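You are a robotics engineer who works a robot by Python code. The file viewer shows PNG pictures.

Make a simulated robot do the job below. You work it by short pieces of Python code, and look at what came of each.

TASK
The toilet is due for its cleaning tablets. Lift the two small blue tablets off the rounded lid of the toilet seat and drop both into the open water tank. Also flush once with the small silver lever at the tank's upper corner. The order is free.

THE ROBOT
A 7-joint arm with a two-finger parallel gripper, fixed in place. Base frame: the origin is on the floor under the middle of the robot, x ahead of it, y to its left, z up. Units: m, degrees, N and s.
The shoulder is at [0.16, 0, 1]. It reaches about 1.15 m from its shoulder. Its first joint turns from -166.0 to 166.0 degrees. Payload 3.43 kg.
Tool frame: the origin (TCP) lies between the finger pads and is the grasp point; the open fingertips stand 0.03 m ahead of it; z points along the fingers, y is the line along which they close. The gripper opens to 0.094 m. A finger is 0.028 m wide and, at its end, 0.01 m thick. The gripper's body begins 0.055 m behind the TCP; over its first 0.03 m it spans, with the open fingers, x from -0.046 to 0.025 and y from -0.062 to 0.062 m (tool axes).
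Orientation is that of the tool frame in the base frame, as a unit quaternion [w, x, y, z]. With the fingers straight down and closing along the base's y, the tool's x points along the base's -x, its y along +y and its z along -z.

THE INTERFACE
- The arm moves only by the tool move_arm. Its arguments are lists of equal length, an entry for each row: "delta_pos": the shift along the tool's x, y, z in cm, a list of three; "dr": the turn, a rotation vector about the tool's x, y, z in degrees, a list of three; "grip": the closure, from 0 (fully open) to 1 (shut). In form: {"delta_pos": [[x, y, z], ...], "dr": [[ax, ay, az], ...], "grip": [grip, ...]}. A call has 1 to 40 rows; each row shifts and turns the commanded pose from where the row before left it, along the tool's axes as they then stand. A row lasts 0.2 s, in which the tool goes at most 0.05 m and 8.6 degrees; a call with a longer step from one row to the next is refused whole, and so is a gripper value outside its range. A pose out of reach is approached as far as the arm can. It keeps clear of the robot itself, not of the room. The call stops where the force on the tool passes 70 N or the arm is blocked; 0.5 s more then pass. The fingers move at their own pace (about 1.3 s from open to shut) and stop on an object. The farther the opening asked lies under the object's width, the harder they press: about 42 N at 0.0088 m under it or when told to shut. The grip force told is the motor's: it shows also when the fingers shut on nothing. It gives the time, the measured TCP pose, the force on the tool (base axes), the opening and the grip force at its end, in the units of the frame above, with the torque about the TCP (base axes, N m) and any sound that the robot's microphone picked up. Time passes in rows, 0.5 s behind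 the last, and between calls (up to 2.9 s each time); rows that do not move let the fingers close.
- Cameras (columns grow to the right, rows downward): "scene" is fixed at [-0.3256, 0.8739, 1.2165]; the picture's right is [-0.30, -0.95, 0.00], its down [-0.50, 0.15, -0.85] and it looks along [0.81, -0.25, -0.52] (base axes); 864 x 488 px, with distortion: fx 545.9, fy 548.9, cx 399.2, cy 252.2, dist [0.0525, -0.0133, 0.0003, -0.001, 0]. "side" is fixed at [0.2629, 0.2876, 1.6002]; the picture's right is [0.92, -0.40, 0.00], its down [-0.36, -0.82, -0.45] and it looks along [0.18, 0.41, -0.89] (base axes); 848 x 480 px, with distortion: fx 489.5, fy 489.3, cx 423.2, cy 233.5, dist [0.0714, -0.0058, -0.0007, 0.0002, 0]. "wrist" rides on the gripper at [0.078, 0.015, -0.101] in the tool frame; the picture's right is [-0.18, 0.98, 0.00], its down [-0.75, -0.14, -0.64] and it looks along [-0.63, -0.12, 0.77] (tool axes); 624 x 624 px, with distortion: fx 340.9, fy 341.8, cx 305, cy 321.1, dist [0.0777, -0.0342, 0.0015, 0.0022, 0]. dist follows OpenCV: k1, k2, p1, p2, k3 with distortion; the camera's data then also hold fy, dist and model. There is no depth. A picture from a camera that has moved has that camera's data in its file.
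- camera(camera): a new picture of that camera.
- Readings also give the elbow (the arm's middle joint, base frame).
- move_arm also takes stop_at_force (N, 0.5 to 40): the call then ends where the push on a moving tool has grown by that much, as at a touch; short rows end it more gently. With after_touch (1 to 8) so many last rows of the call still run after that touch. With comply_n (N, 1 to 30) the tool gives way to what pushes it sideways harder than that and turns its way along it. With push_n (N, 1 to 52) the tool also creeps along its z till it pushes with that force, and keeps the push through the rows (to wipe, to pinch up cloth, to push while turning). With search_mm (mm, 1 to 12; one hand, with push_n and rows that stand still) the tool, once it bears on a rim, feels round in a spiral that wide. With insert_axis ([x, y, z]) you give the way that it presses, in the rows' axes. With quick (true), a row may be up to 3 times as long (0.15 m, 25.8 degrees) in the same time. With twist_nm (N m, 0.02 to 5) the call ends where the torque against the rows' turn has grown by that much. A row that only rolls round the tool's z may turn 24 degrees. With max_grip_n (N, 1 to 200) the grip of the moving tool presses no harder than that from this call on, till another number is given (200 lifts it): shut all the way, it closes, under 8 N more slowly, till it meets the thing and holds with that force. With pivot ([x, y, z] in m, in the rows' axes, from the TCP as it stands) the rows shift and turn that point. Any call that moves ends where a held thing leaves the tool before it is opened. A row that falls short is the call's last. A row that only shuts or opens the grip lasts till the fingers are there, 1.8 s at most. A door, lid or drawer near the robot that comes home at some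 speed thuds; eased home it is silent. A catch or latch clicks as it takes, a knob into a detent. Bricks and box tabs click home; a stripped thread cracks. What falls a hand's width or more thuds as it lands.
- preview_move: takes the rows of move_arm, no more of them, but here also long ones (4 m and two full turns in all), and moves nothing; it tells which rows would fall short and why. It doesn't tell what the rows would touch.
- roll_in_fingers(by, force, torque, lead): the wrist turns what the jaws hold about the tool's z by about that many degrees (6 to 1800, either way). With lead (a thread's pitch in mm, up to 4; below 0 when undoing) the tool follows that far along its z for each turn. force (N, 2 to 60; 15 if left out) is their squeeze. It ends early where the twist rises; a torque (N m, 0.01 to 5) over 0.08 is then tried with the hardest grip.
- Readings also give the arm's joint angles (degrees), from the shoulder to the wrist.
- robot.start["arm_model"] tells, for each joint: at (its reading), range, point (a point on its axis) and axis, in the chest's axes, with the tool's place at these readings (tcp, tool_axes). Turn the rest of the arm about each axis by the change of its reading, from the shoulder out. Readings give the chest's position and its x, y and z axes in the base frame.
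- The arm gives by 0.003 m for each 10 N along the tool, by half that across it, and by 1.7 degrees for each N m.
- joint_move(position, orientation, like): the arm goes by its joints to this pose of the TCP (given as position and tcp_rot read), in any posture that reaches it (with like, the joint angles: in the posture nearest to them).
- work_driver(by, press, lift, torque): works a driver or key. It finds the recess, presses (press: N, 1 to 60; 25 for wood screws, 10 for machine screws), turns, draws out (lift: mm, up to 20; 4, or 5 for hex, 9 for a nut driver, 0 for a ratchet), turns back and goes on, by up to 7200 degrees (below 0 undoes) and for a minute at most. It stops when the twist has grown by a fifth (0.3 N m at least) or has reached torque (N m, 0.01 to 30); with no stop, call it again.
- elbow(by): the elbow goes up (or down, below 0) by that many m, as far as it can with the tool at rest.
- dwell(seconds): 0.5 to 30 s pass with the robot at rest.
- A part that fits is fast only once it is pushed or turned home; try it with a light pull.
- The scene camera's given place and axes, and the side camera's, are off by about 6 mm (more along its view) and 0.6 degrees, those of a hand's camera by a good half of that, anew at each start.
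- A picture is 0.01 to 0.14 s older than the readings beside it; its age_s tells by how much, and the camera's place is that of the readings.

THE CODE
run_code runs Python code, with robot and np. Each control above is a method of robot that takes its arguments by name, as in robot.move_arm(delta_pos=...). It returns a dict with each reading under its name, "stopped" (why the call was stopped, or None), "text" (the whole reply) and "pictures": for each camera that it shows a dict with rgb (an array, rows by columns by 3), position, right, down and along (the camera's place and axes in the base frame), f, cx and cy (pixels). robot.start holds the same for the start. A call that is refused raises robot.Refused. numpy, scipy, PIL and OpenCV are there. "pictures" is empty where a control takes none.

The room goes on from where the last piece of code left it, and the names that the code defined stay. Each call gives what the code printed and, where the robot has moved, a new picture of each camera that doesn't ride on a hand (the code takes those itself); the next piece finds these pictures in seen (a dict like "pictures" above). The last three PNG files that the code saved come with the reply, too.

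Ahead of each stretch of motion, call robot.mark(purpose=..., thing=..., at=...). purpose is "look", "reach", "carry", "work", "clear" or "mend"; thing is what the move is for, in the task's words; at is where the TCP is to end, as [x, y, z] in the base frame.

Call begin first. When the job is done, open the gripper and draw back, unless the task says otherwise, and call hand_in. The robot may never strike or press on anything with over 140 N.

Request:
begin()

```text
The code runs in /workdir/runs/start0.
clock: 0.0
position: [0.5549, 0.2192, 0.9774]
tcp_rot: [0.0, 0.001, 1.0, 0.0]
contact_force: [0.0, 0.0, 0.5]
moment: [-0.01, -0.02, -0.02]
width: 0.0938
finger_force: 0.1
joint angles: [-28.9, 9.5, 0.2, 128.6, 0.0, 41.9, 29.2]
elbow: [0.2687, 0.0607, 1.4837]
chest position: [0.1615, -0.0002, 0.9976]
chest axes: [[1.0, 0.0, -0.0009], [0.0, 1.0, 0.0], [0.0009, 0.0, 1.0]]
at 0 s; pictures: scene, side
```

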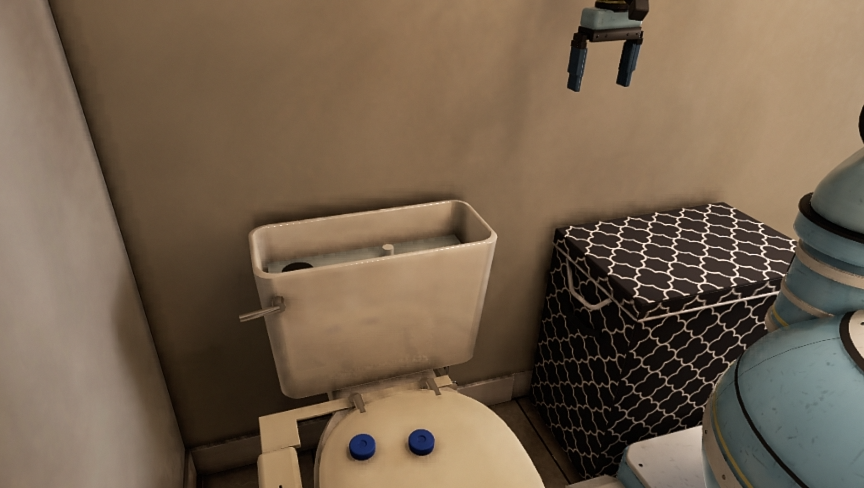

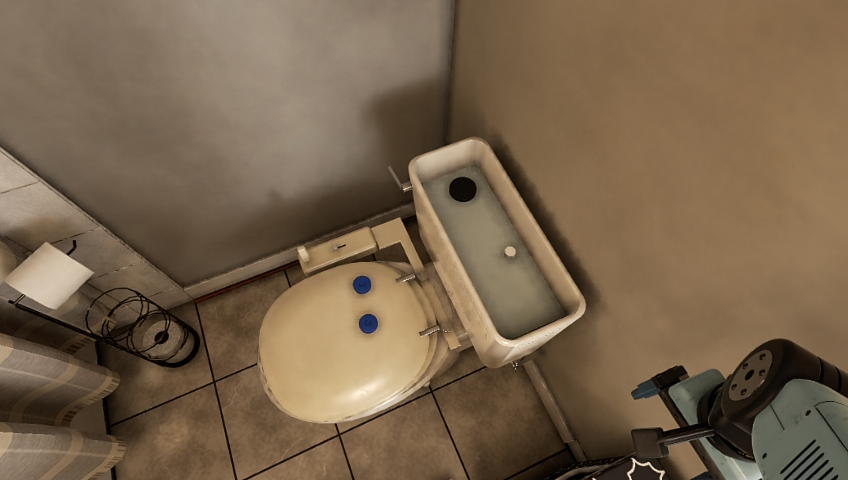

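```python
import cv2, os
from PIL import Image
from scipy.spatial.transform import Rotation as Rot
S=robot.start
print(S.keys())
for k,v in S['pictures'].items():
    print(k,{a:b for a,b in v.items() if a!='rgb'})
print(S['arm_model'])
def crop(p,box,s,name):
    im=Image.fromarray(p['rgb']).crop(box)
    im.resize((im.width*s,im.height*s),Image.BICUBIC).save(name)
sc=S['pictures']['scene']; sd=S['pictures']['side']
crop(sc,(220,180,520,488),4,'a.png'); crop(sd,(320,120,620,390),4,'b.png')
w=robot.camera(camera='wrist'); print(w.keys()); print(w['text'])
Image.fromarray(w['pictures']['wrist']['rgb']).save('c.png')
```

```text
dict_keys(['stopped', 'text', 'clock', 'position', 'tcp_rot', 'contact_force', 'moment', 'width', 'finger_force', 'joint angles', 'elbow', 'chest position', 'chest axes', 'pictures', 'arm_model'])
scene {'position': array([-0.3256,  0.8739,  1.2165]), 'right': array([-0.2969, -0.9549,  0.    ]), 'down': array([-0.4986,  0.155 , -0.8529]), 'along': array([ 0.8144, -0.2533, -0.5221]), 'f': 545.9, 'cx': 399.2, 'cy': 252.2, 'fy': 548.9, 'dist': array([ 0.0525, -0.0133,  0.0003, -0.001 ,  0.    ]), 'model': 'radial', 'age_s': 0.089}
wrist {'position': array([0.4773, 0.234 , 1.0775]), 'right': array([ 0.1849,  0.9827, -0.0014]), 'down': array([ 0.7538, -0.141 ,  0.6417]), 'along': array([ 0.6305, -0.1198, -0.7669]), 'f': 340.9, 'cx': 305.0, 'cy': 321.1, 'fy': 341.8, 'dist': array([ 0.0777, -0.0342,  0.0015,  0.0022,  0.    ]), 'model': 'radial', 'age_s': 0.051}
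side {'position': array([0.2629, 0.2876, 1.6002]), 'right': array([ 0.9172, -0.3984,  0.    ]), 'down': array([-0.3557, -0.8189, -0.4505]), 'along': array([ 0.1795,  0.4132, -0.8928]), 'f': 489.5, 'cx': 423.2, 'cy': 233.5, 'fy': 489.3, 'dist': array([ 0.0714, -0.0058, -0.0007,  0.0002,  0.    ]), 'model': 'radial', 'age_s': 0.109}
{'at': [-28.94, 9.54, 0.18, 128.61, -0.05, 41.85, 29.16], 'range': [[-164.0, 164.0], [-84.0, 118.0], [-147.0, 147.0], [2.0, 147.0], [-164.0, 164.0], [-115.0, 115.0], [-172.0, 172.0]], 'point': [[-0.0008, 0.0, -0.1584], [-0.0009, 0.0, 0.0016], [0.0206, 0.0119, 0.149], [0.1078, 0.0605, 0.4859], [0.2182, 0.122, 0.4093], [0.3934, 0.2196, 0.1857], [0.3935, 0.2196, 0.1157]], 'axis': [[0.0009, 0.0, -1.0], [-0.4839, 0.8751, -0.0004], [0.1441, 0.0802, 0.9863], [-0.4867, 0.8736, 0.0001], [0.5834, 0.3251, -0.7443], [-0.4872, 0.8733, -0.0005], [0.0009, 0.0, -1.0]], 'slides': [False, False, False, False, False, False, False], 'tcp': [0.3936, 0.2196, -0.0193], 'tool_axes': [[-1.0, 0.0, -0.0009], [0.0, 1.0, 0.0], [0.0009, 0.0, -1.0]]}
dict_keys(['stopped', 'text', 'taken', 'pictures'])
taken
at 0 s; pictures: a.png, b.png, c.png
```

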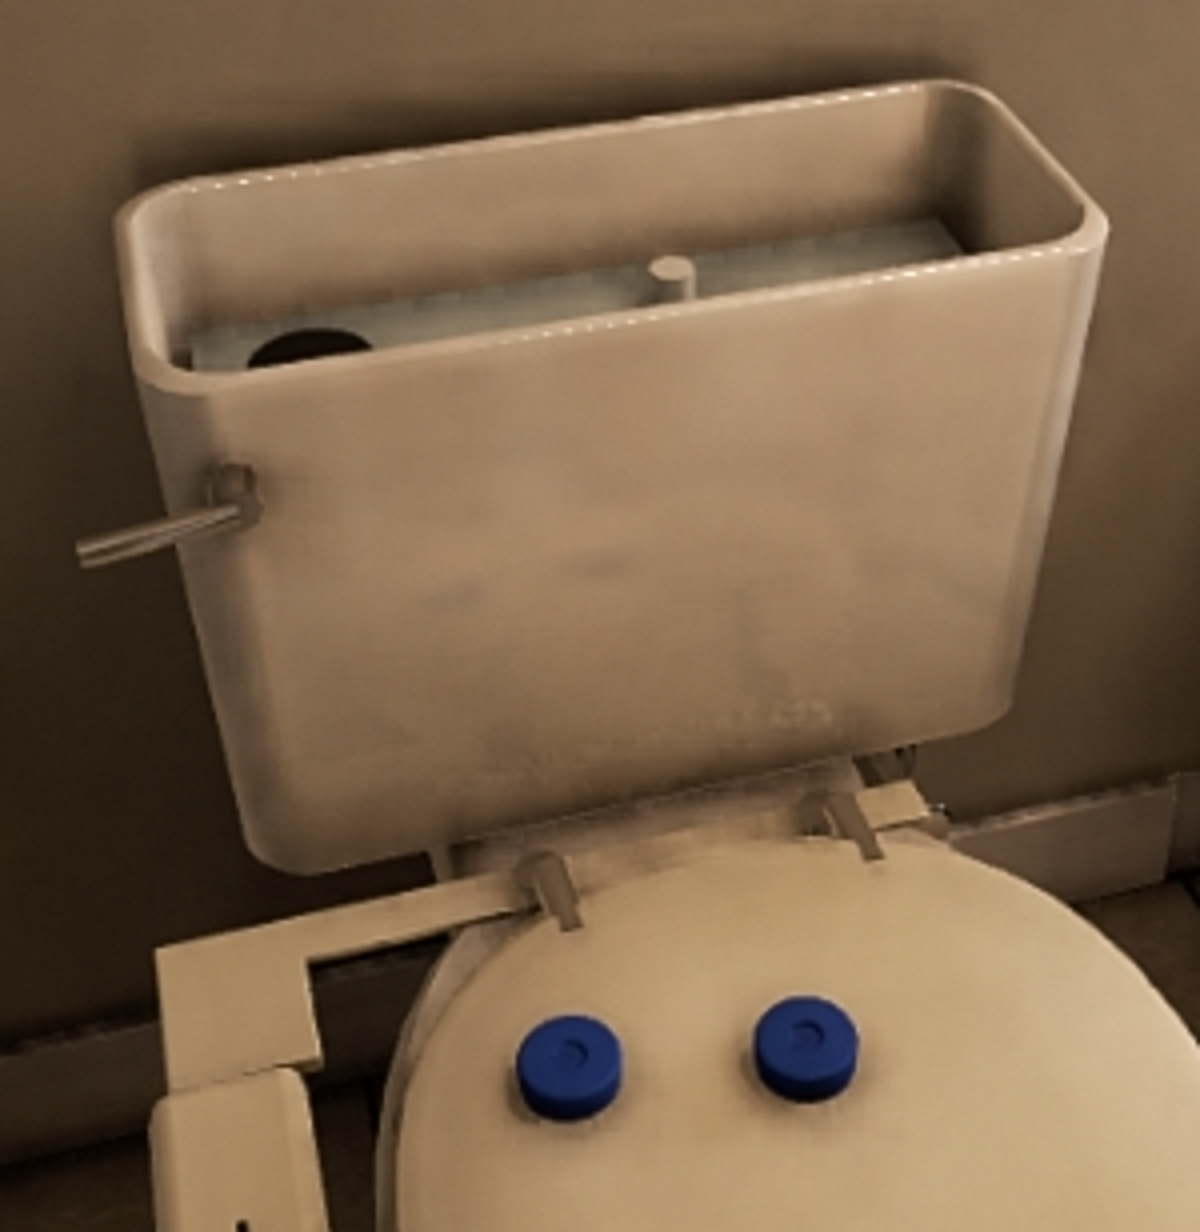

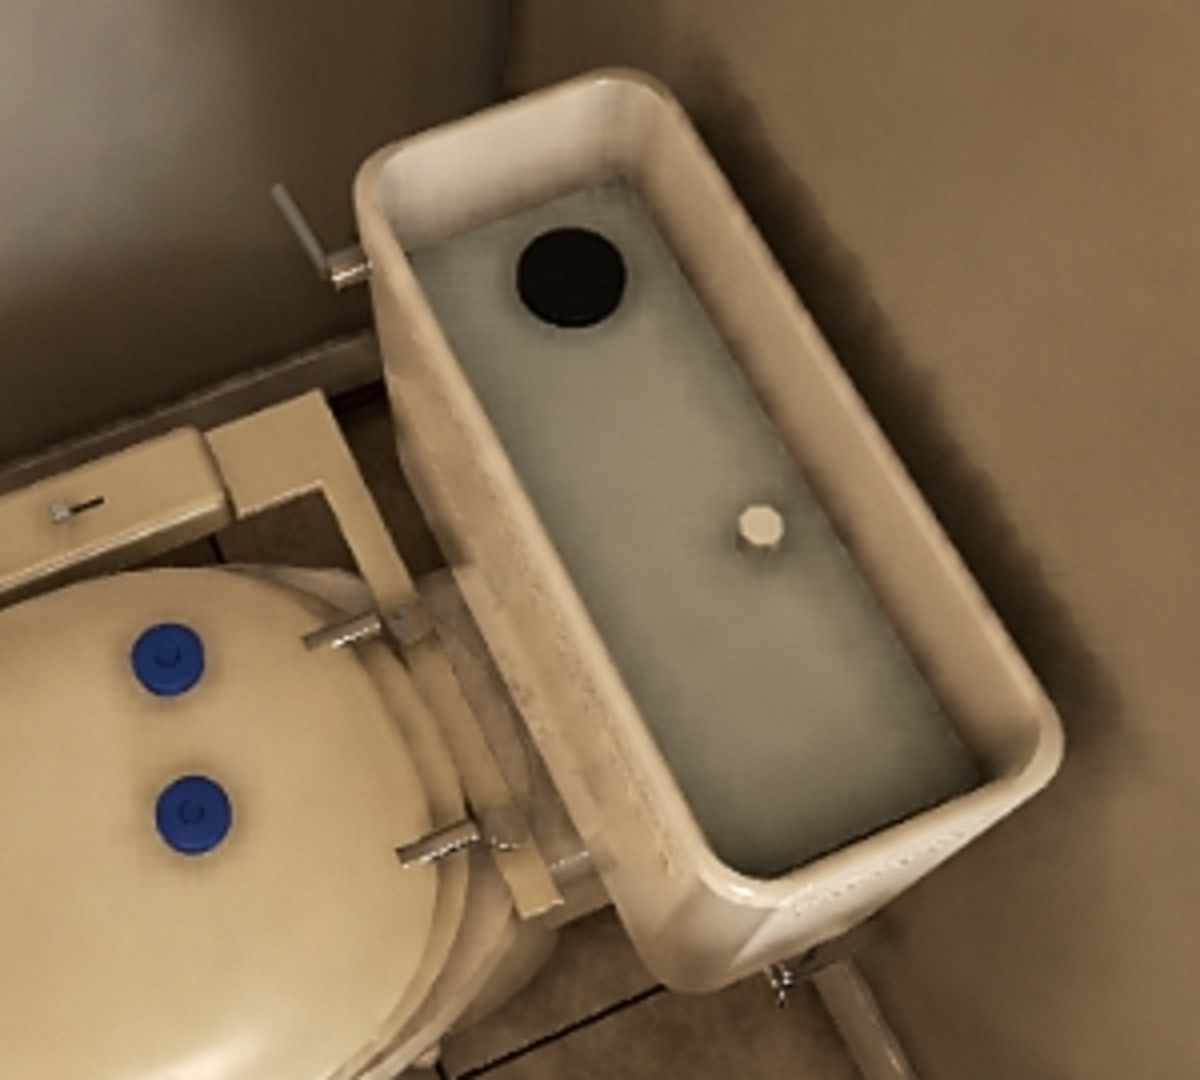

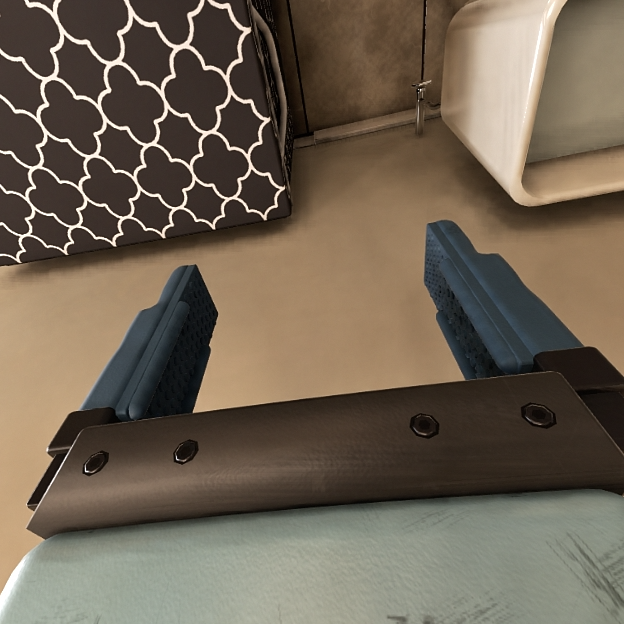

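```python
def ray(p,u,v):
    K=np.array([[p['f'],0,p['cx']],[0,p['fy'],p['cy']],[0,0,1.]])
    x,y=cv2.undistortPoints(np.array([[[u,v]]],float),K,np.array(p['dist'],float))[0,0]
    d=x*p['right']+y*p['down']+p['along']
    return np.array(p['position']),d/np.linalg.norm(d)
def proj(p,X):
    X=np.atleast_2d(X)-p['position']
    c=np.stack([X@p['right'],X@p['down'],X@p['along']],1)
    K=np.array([[p['f'],0,p['cx']],[0,p['fy'],p['cy']],[0,0,1.]])
    return cv2.projectPoints(c,np.zeros(3),np.zeros(3),K,np.array(p['dist'],float))[0][:,0]
def tri(*obs):
    A=np.zeros((3,3));b=np.zeros(3);rs=[]
    for p,u,v in obs:
        o,d=ray(p,u,v);M=np.eye(3)-np.outer(d,d);A+=M;b+=M@o;rs.append((o,M))
    X=np.linalg.solve(A,b)
    return X,[round(float(np.linalg.norm(M@(X-o))),4) for o,M in rs]
def onz(p,u,v,z):
    o,d=ray(p,u,v);return o+d*(z-o[2])/d[2]
np.set_printoptions(precision=4,suppress=True)
A=lambda x,y:(sc,220+x/4-.5,180+y/4-.5)
B=lambda x,y:(sd,320+x/4-.5,120+y/4-.5)
for n,a,b in [('t1',(569,1054),(168,656)),('t2',(806,1035),(193,811)),('levertip',(80,555),(277,187)),('leverroot',(242,512),(330,272)),('pipe',(672,267),(761,525)),('float',(310,356),(571,275)),
  ('hingeL',(571,927),(307,642)),('hingeR',(875,857),(399,855)),('rimFL',(165,385),(365,170)),('rimBL',(140,200),(640,75)),('rimBR',(965,85),(1057,760)),('rimFR',(1098,240),(745,900)),('bidetcorner',(157,950),(320,390)),('waterBR',(938,220),(985,778))]:
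    print(n,*tri(A(*a),B(*b)))
print(proj(sc,[S['position']]),proj(sd,[S['position']]))
```

```text
t1 [0.2955 0.7495 0.4532] [0.0023, 0.0023]
t2 [0.2749 0.6503 0.4534] [0.0027, 0.0027]
levertip [0.4484 0.9171 0.6465] [0.0052, 0.0052]
leverroot [0.4539 0.8495 0.6492] [0.0051, 0.0051]
pipe [0.6062 0.6141 0.6419] [0.0053, 0.0053]
float [0.5841 0.8016 0.6368] [0.0033, 0.0033]
hingeL [0.3795 0.7294 0.4355] [0.0034, 0.0034]
hingeR [0.3784 0.5799 0.4357] [0.004, 0.004]
rimFL [0.4868 0.873  0.6985] [0.0058, 0.0058]
rimBL [0.655  0.87   0.6985] [0.0061, 0.0061]
rimBR [0.658  0.4323 0.6939] [0.0045, 0.0045]
rimFR [0.492  0.4323 0.6888] [0.0042, 0.0042]
bidetcorner [0.4628 0.9153 0.3954] [0.0039, 0.0039]
waterBR [0.6509 0.4489 0.6181] [0.0069, 0.0069]
[[598.2804  66.9027]] [[679.3064 435.2288]]
at 0 s; pictures: none, as the robot has not moved
```

```python
from scipy.interpolate import CubicSpline, PchipInterpolator
from scipy.spatial.transform import Slerp
cur=S
def Rq(q): return Rot.from_quat([q[1],q[2],q[3],q[0]])
DOWN=Rot.from_matrix(np.diag([-1.,1,-1]))
G=0.0
def plan(pts,R=None,grip=None,step=0.04,rstep=7,p0=None,R0=None,gspan=(0,1),rspan=(0,1),rad=0.05):
    """rows along a polyline with rounded corners, eased at both ends"""
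    p0=np.array(cur['position'] if p0 is None else p0,float); R0=Rq(cur['tcp_rot']) if R0 is None else R0
    R=R0 if R is None else R; grip=G if grip is None else grip
    P=[p0]+[np.array(p,float) for p in pts]; D=[P[0]]
    for i in range(1,len(P)-1):
        a=P[i-1]-P[i];b=P[i+1]-P[i];la=np.linalg.norm(a);lb=np.linalg.norm(b)
        a=P[i]+a/la*min(rad,la*.5);b=P[i]+b/lb*min(rad,lb*.5)
        for t in np.linspace(0,1,15): D.append((1-t)**2*a+2*t*(1-t)*P[i]+t*t*b)
    D.append(P[-1]);D=np.array(D)
    s=np.r_[0,np.cumsum(np.linalg.norm(np.diff(D,axis=0),axis=1)+1e-9)];L=s[-1]
    rv=(R0.inv()*R).as_rotvec();ang=np.degrees(np.linalg.norm(rv))/(rspan[1]-rspan[0])
    n=2
    while True:
        k=np.arange(n);v=np.minimum(1,np.minimum((k+1)/3,(n-k-.4)/3.5));v/=v.sum()
        if v.max()*L<=step and v.max()*ang<=rstep: break
        n+=1
    u=np.cumsum(v);dp=[];dr=[];g=[];pp=p0;Rp=R0
    for t in u:
        p=np.array([np.interp(t*L,s,D[:,j]) for j in range(3)])
        Rn=R0*Rot.from_rotvec(rv*np.clip((t-rspan[0])/(rspan[1]-rspan[0]),0,1))
        dp.append((Rp.inv().apply(p-pp)*100).tolist());dr.append(np.degrees((Rp.inv()*Rn).as_rotvec()).tolist())
        g.append(float(np.clip(G+(grip-G)*np.clip((t-gspan[0])/(gspan[1]-gspan[0]),0,1),0,1)));pp=p;Rp=Rn
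    return dict(delta_pos=dp,dr=dr,grip=g)
def run(rows,**kw):
    global cur,G
    cur=robot.move_arm(**rows,**kw);G=rows['grip'][-1];print(cur['text']);return cur
def wrist(name='w.png',s=2):
    p=robot.camera(camera='wrist')['pictures']['wrist'];crop(p,(0,0,624,624),s,name);return p
rows=plan([[0.30,0.62,0.66],[0.275,0.650,0.55]],DOWN,grip=0.15,step=0.045)
print(len(rows['grip']),robot.preview_move(**rows)['text'])
robot.mark(purpose='reach',thing='nearer blue tablet',at=[0.275,0.650,0.467])
run(rows); w1=wrist()
```

```text
18 every row is in reach
clock: 4.8
position: [0.274, 0.6496, 0.5514]
tcp_rot: [-0.002, -0.003, 1.0, -0.001]
contact_force: [-0.2, 0.2, -0.6]
moment: [0.03, 0.01, 0.0]
width: 0.0791
finger_force: 0.2
joint angles: [-80.5, 66.4, -0.6, 94.3, 1.6, 19.6, 78.4]
elbow: [0.2387, 0.4684, 1.1624]
joints allow a turn about the tool's z of: [140.0, -300.0]
chest position: [0.1614, -0.0001, 0.9976]
chest axes: [[1.0, 0.0, -0.0008], [0.0, 1.0, -0.0001], [0.0008, 0.0001, 1.0]]
at 5 s; pictures: scene, side, w.png
```

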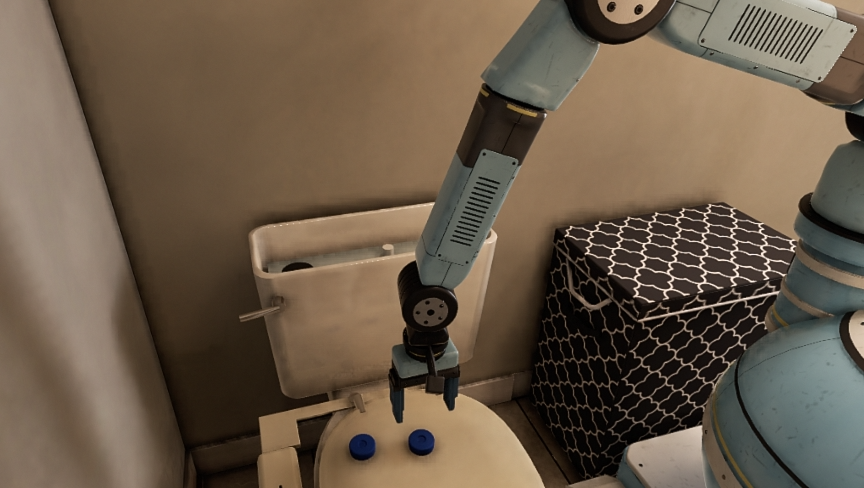

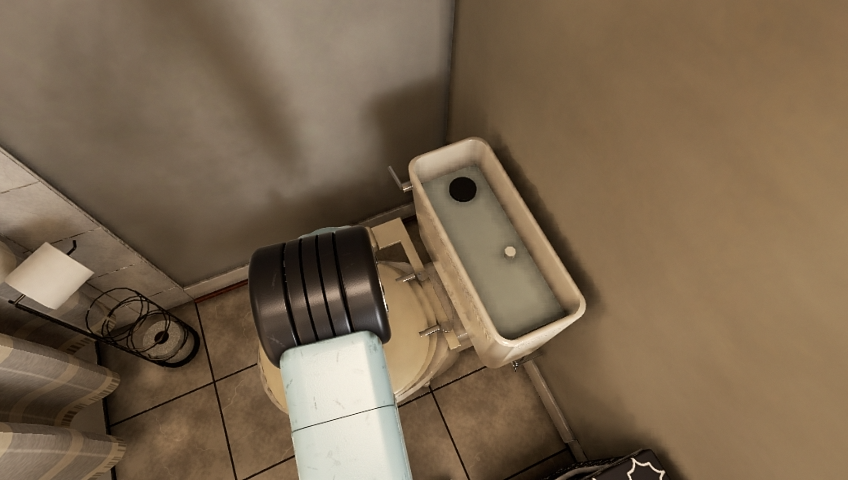

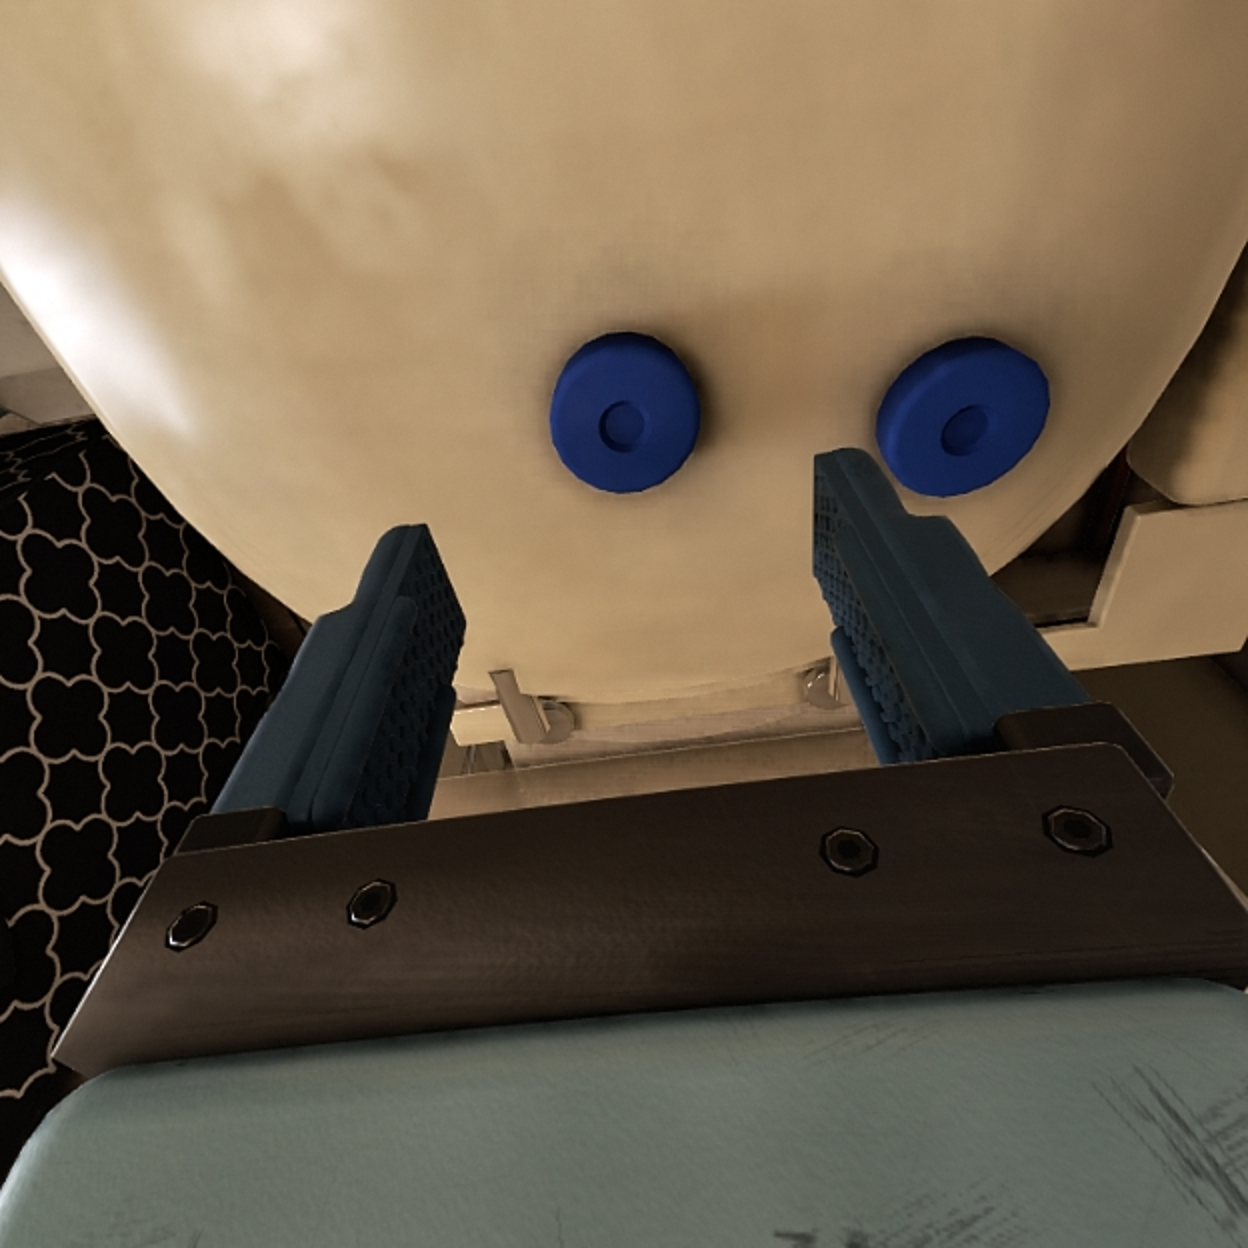

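```python
W=lambda p,x,y:(p,x/2-.5,y/2-.5)
for n,a,b,c in [('t1',(569,1054),(168,656),(966,431)),('t2',(806,1035),(193,811),(623,426)),('hingeR',(875,857),(399,855),(501,671))]:
    print(n,'all',*tri(A(*a),B(*b),W(w1,*c)),'scene+w',*tri(A(*a),W(w1,*c)),'side+w',*tri(B(*b),W(w1,*c)))
def fingers(r):
    R=Rq(r['tcp_rot']);h=r['width']/2
    return np.array([r['position']+R.apply([x,y,0.03]) for y in(-h,h) for x in(-.014,0,.014)])
from PIL import ImageDraw
def over(p,X,box,s,name):
    im=Image.fromarray(p['rgb']).crop(box);im=im.resize((im.width*s,im.height*s),Image.BICUBIC);d=ImageDraw.Draw(im)
    for u,v in proj(p,X):
        u=(u+.5-box[0])*s;v=(v+.5-box[1])*s;d.ellipse([u-2,v-2,u+2,v+2],fill='red')
    im.save(name)
r1=cur;s1=seen['scene']
over(s1,fingers(cur),(330,340,480,475),8,'a.png')
over(w1,fingers(cur),(150,140,550,420),3,'b.png')
over(sd,fingers(S),(610,350,760,480),8,'c.png')
```

```text
t1 all [0.2961 0.7494 0.454 ] [0.0029, 0.0019, 0.0014] scene+w [0.2956 0.7486 0.4538] [0.0021, 0.0021] side+w [0.2968 0.7497 0.4559] [0.0007, 0.0007]
t2 all [0.2756 0.6505 0.4537] [0.0034, 0.0021, 0.0016] scene+w [0.2783 0.6487 0.4481] [0.0023, 0.0023] side+w [0.2763 0.6513 0.4568] [0.0003, 0.0003]
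hingeR all [0.3788 0.5803 0.4365] [0.0048, 0.0033, 0.0017] scene+w [0.5322 0.5122 0.2601] [0.0015, 0.0015] side+w [0.3801 0.5819 0.438 ] [0.0008, 0.0008]
at 5 s; pictures: a.png, b.png, c.png
```

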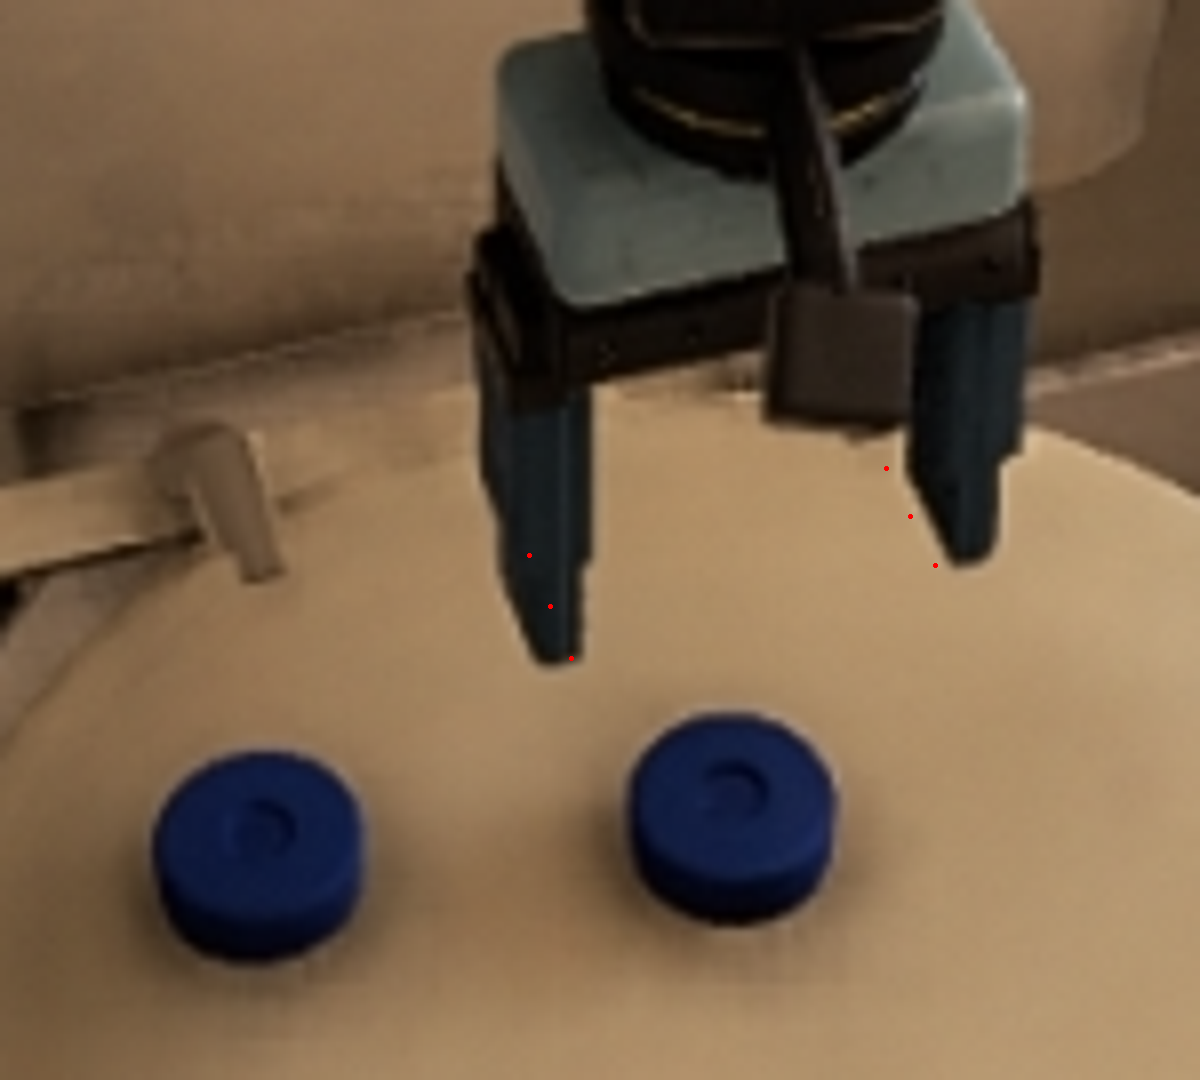

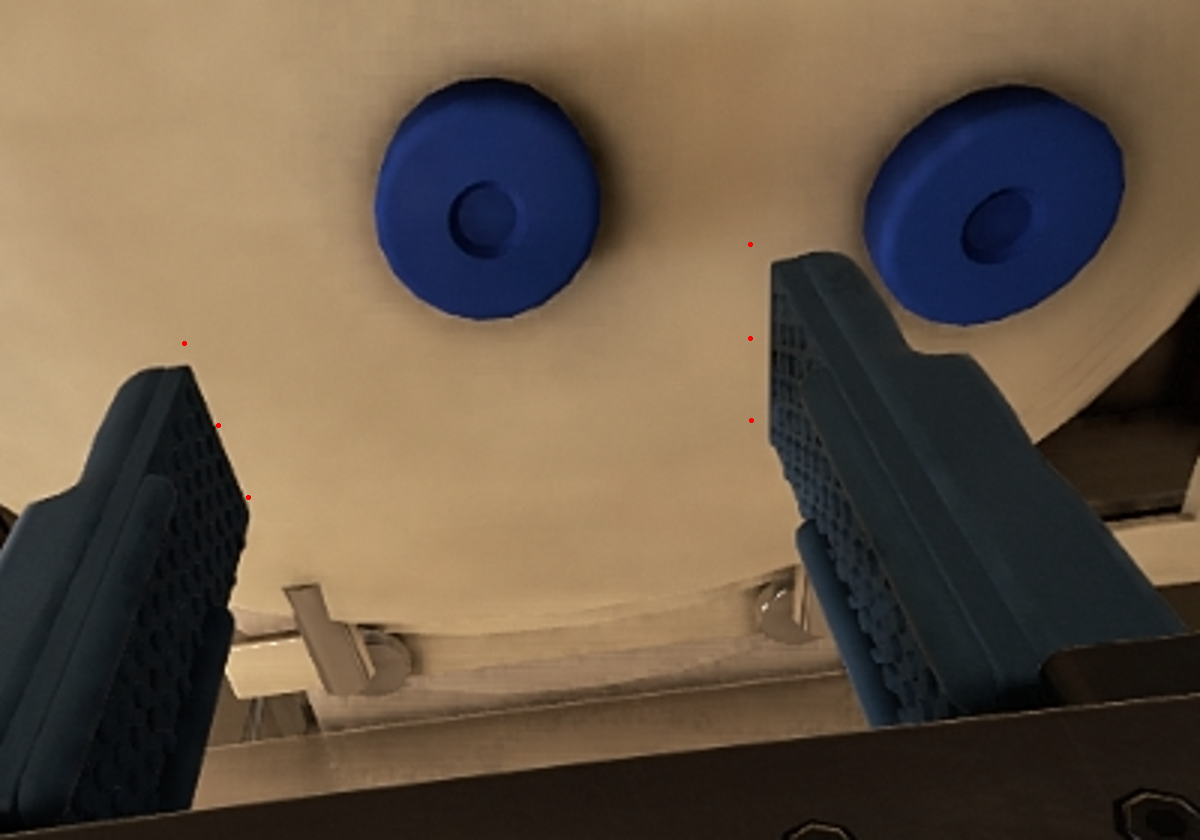

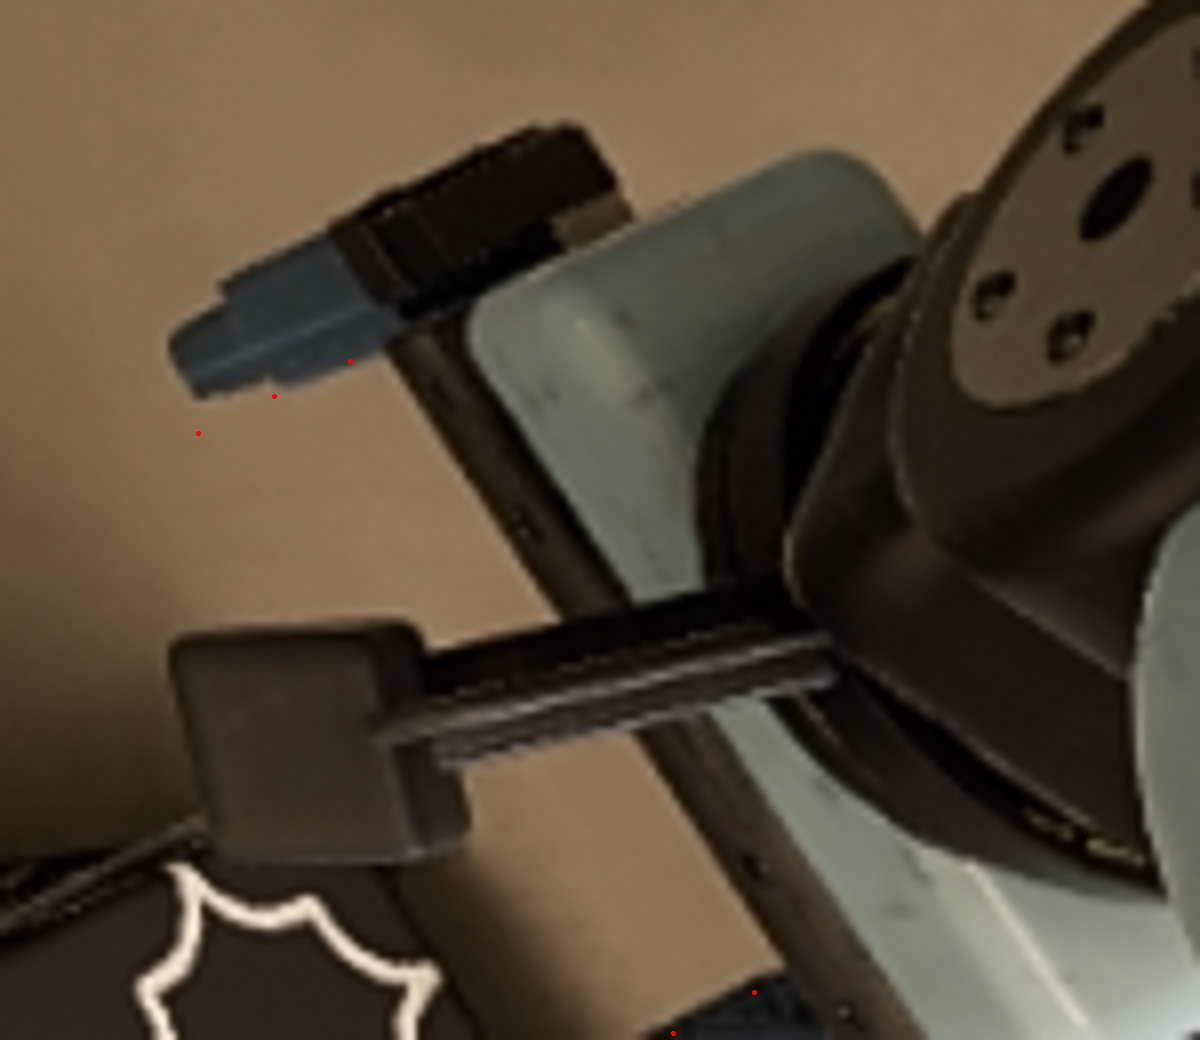

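```python
robot.mark(purpose='reach',thing='nearer blue tablet',at=[0.274,0.651,0.471])
run(plan([[0.274,0.651,0.472]],DOWN,grip=0.25,step=0.02)); w2=wrist()
crop(robot.camera(camera='scene')['pictures']['scene'],(330,360,480,488),8,'a.png')
```

```text
clock: 6.8
position: [0.2743, 0.6528, 0.4722]
tcp_rot: [-0.001, 0.001, 1.0, 0.0]
contact_force: [-0.7, 0.5, 0.0]
moment: [0.02, 0.03, 0.04]
width: 0.0723
finger_force: 0.1
joint angles: [-80.5, 74.8, -0.6, 88.3, 2.4, 16.8, 78.1]
elbow: [0.2422, 0.4845, 1.0874]
joints allow a turn about the tool's z of: [140.0, -300.0]
chest position: [0.1614, -0.0001, 0.9976]
chest axes: [[1.0, 0.0, -0.0008], [0.0, 1.0, -0.0001], [0.0008, 0.0001, 1.0]]
at 7 s; pictures: scene, side, w.png, a.png
```

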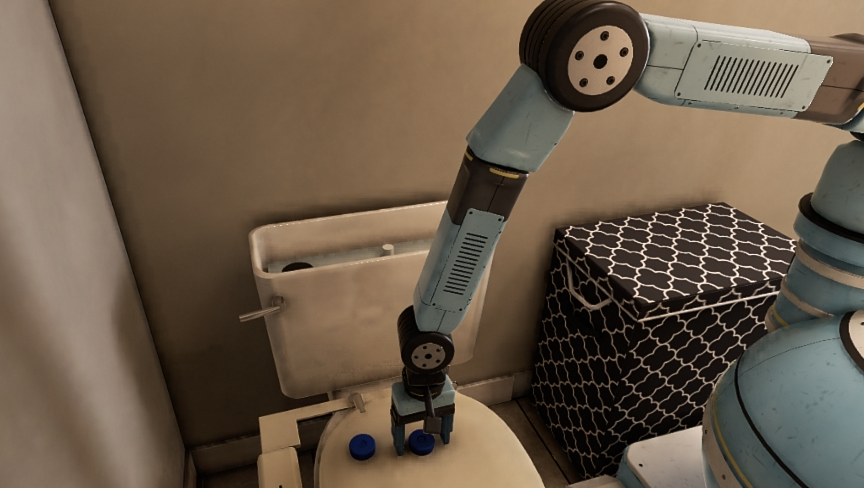

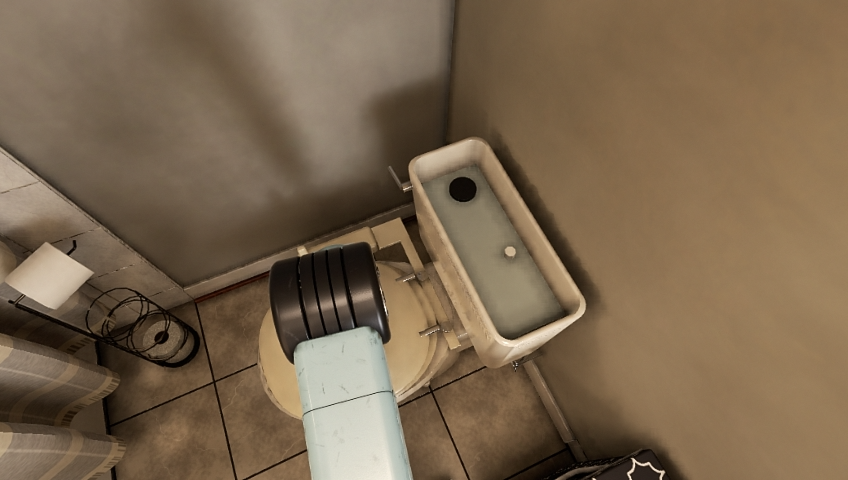

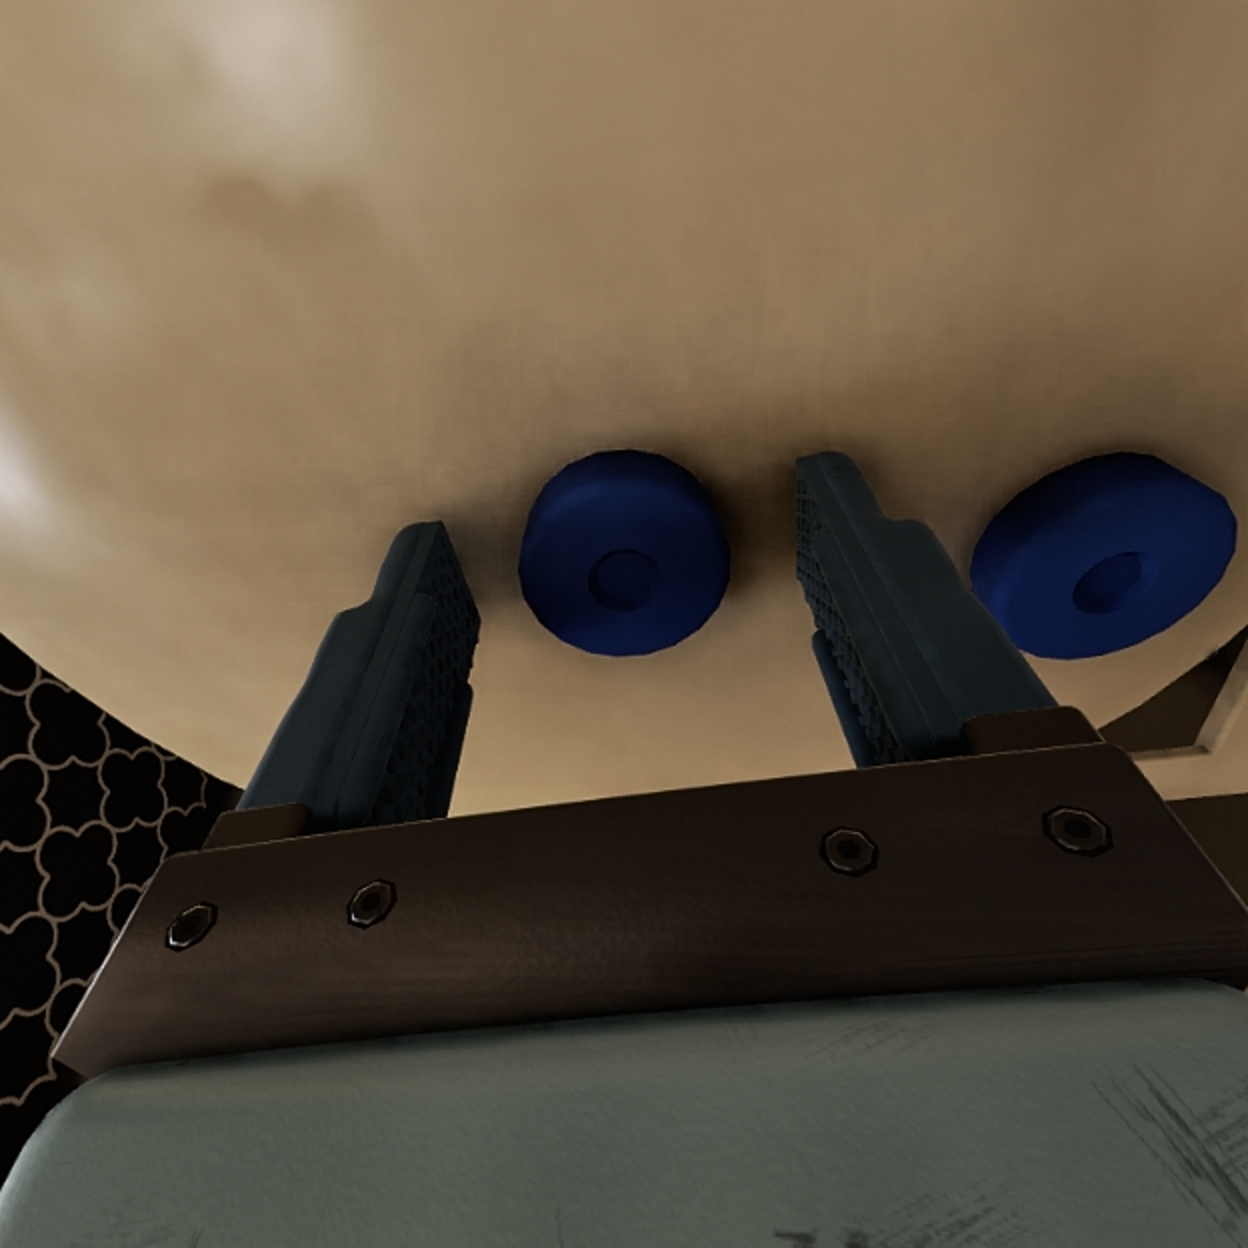

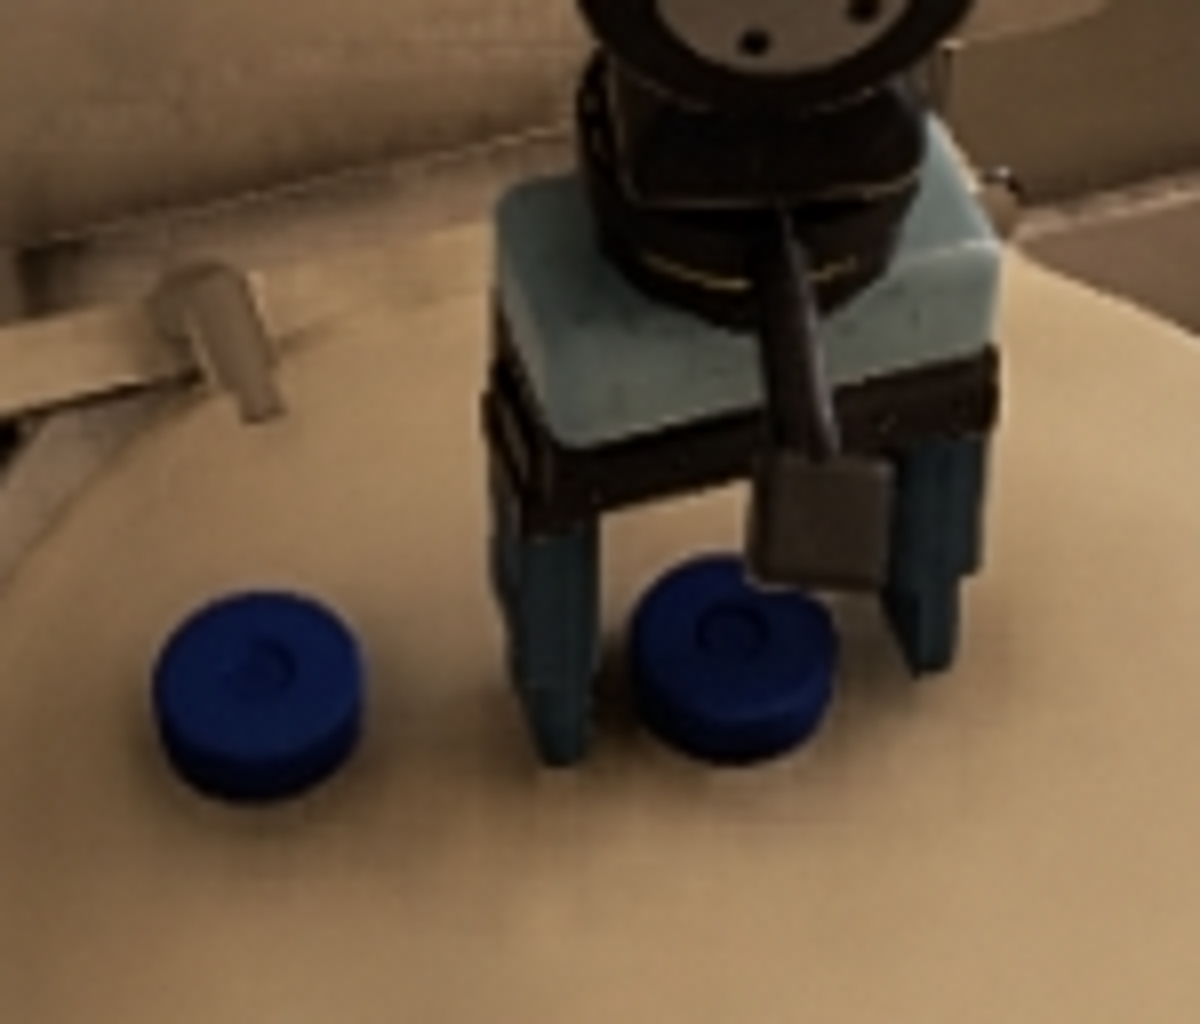

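```python
print(tri(W(w1,623,426),W(w2,624,580)),tri(W(w1,966,431),W(w2,1115,583)))
print(tri(W(w1,623,426),W(w2,624,580),B(193,811),A(806-7,1035)),tri(W(w1,966,431),W(w2,1115,583),B(168,656),A(569-7,1054)))
# fit a cylinder to the blue outlines in both wrist pictures
from scipy.optimize import least_squares
def outline(p,seed):
    im=p['rgb'].astype(int);m=((im[...,2]>im[...,0]+8)&(im[...,2]>1.6*im[...,1])).astype(np.uint8)
    m=cv2.morphologyEx(m,cv2.MORPH_CLOSE,np.ones((3,3)));n,l=cv2.connectedComponents(m)
    ys,xs=np.nonzero(l==l[seed[1],seed[0]]);return np.c_[xs,ys].astype(float)
dirs=np.array([[np.cos(a),np.sin(a)] for a in np.linspace(0,2*np.pi,36,endpoint=False)])
def cyl(x):
    a=np.linspace(0,2*np.pi,72);R=Rot.from_rotvec([x[5],x[6],0]);c=.002
    return np.vstack([R.apply(np.c_[r*np.cos(a),r*np.sin(a),0*a+z]) for r,z in[(x[3]-c,0),(x[3],-c),(x[3],-x[4]+c),(x[3]-c,-x[4])]])+x[:3]
for x0,obs in [([.275,.651,.454],[(w1,(312,190)),(w2,(312,250))]),([.296,.75,.454],[(w1,(480,190)),(w2,(560,250))])]:
    sup=[(p,(outline(p,s)@dirs.T).max(0)+.4) for p,s in obs]
    f=lambda x:np.concatenate([(proj(p,cyl(x))@dirs.T).max(0)-s for p,s in sup])
    r=least_squares(f,x0+[.0225,.016,0,0],x_scale=[.001]*5+[.05]*2);print(r.x,np.degrees(r.x[5:]),np.std(r.fun))
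```

```text
(array([0.2777, 0.6517, 0.4532]), [0.0009, 0.0009]) (array([0.2974, 0.7502, 0.4539]), [0.0006, 0.0006])
(array([0.2765, 0.6518, 0.4532]), [0.0013, 0.0014, 0.0008, 0.0024]) (array([0.297 , 0.7508, 0.4529]), [0.0013, 0.0007, 0.0009, 0.0018])
[ 0.2782  0.6519  0.4511  0.0225  0.0138  0.0024 -0.0945] [ 0.1391 -5.4128] 0.8254215079880524
[0.2982 0.7508 0.4526 0.0222 0.0138 0.0366 0.0022] [2.0957 0.1278] 0.8108277612592625
at 7 s; pictures: none, as the robot has not moved
```

```python
Z=[0,0,0]
run(dict(delta_pos=[Z],dr=[Z],grip=[1.0]),max_grip_n=18); w3=wrist(s=1)
```

```text
clock: 8.9
position: [0.2741, 0.6525, 0.472]
tcp_rot: [0.002, 0.0, 1.0, 0.001]
contact_force: [-0.4, -0.1, 0.5]
mean force: [-0.25, 0.03, -0.06]
moment: [-0.04, 0.03, 0.01]
width: 0.0439
finger_force: 16.1
joint angles: [-80.8, 74.8, -0.9, 88.4, 2.4, 16.7, 78.3]
elbow: [0.2376, 0.4867, 1.0877]
joints allow a turn about the tool's z of: [140.0, -300.0]
chest position: [0.1614, -0.0001, 0.9976]
chest axes: [[1.0, 0.0, -0.0008], [0.0, 1.0, -0.0001], [0.0008, 0.0001, 1.0]]
at 9 s; pictures: scene, side, w.png
```

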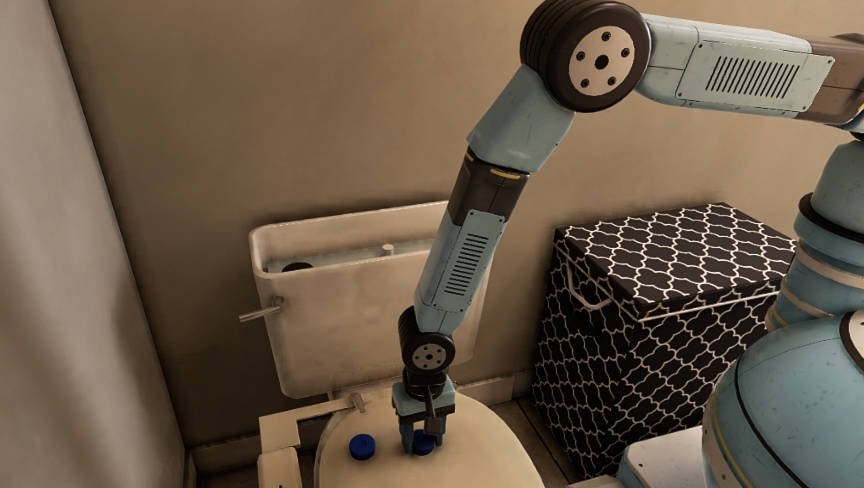

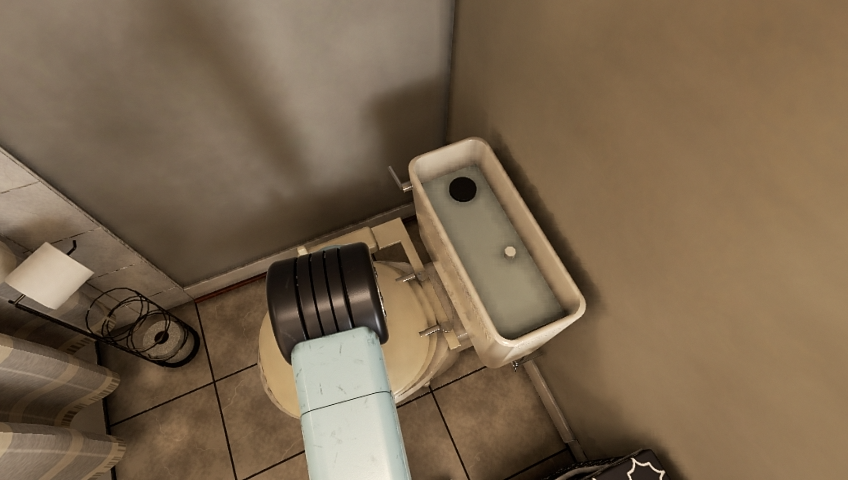

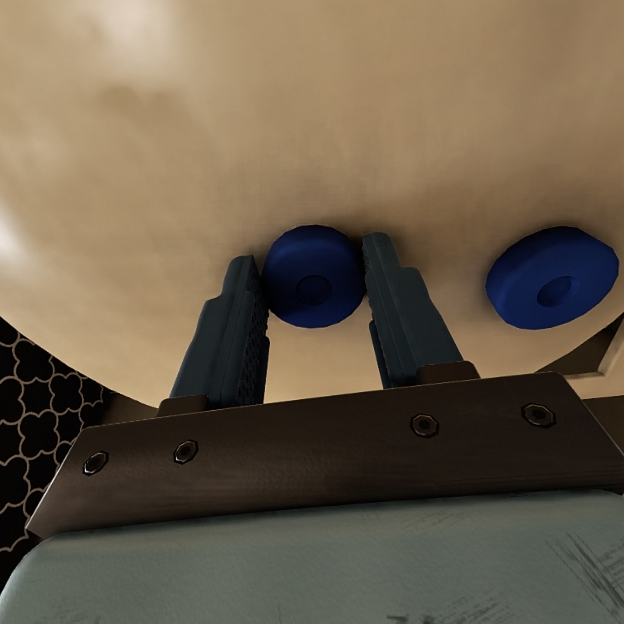

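```python
rows=plan([[0.278,0.650,0.56],[0.40,0.60,0.785],[0.568,0.54,0.785],[0.568,0.54,0.69]],DOWN,step=0.04,rad=0.07)
print(len(rows['grip']),robot.preview_move(**rows)['text'])
robot.mark(purpose='carry',thing='nearer blue tablet to the water tank',at=[0.568,0.54,0.69])
run(rows); w4=wrist()
```

```text
18 every row is in reach
clock: 12.9
position: [0.5681, 0.5363, 0.6895]
tcp_rot: [0.001, 0.0, 1.0, 0.001]
contact_force: [-0.1, 0.5, -0.9]
moment: [-0.01, -0.01, 0.02]
width: 0.0439
finger_force: 15.8
joint angles: [-51.5, 53.2, 1.8, 98.3, -3.3, 28.3, 55.5]
elbow: [0.4223, 0.329, 1.267]
joints allow a turn about the tool's z of: [170.0, -270.0]
chest position: [0.1616, -0.0001, 0.9976]
chest axes: [[1.0, 0.0, -0.001], [0.0, 1.0, -0.0001], [0.001, 0.0001, 1.0]]
at 13 s; pictures: scene, side, w.png
```

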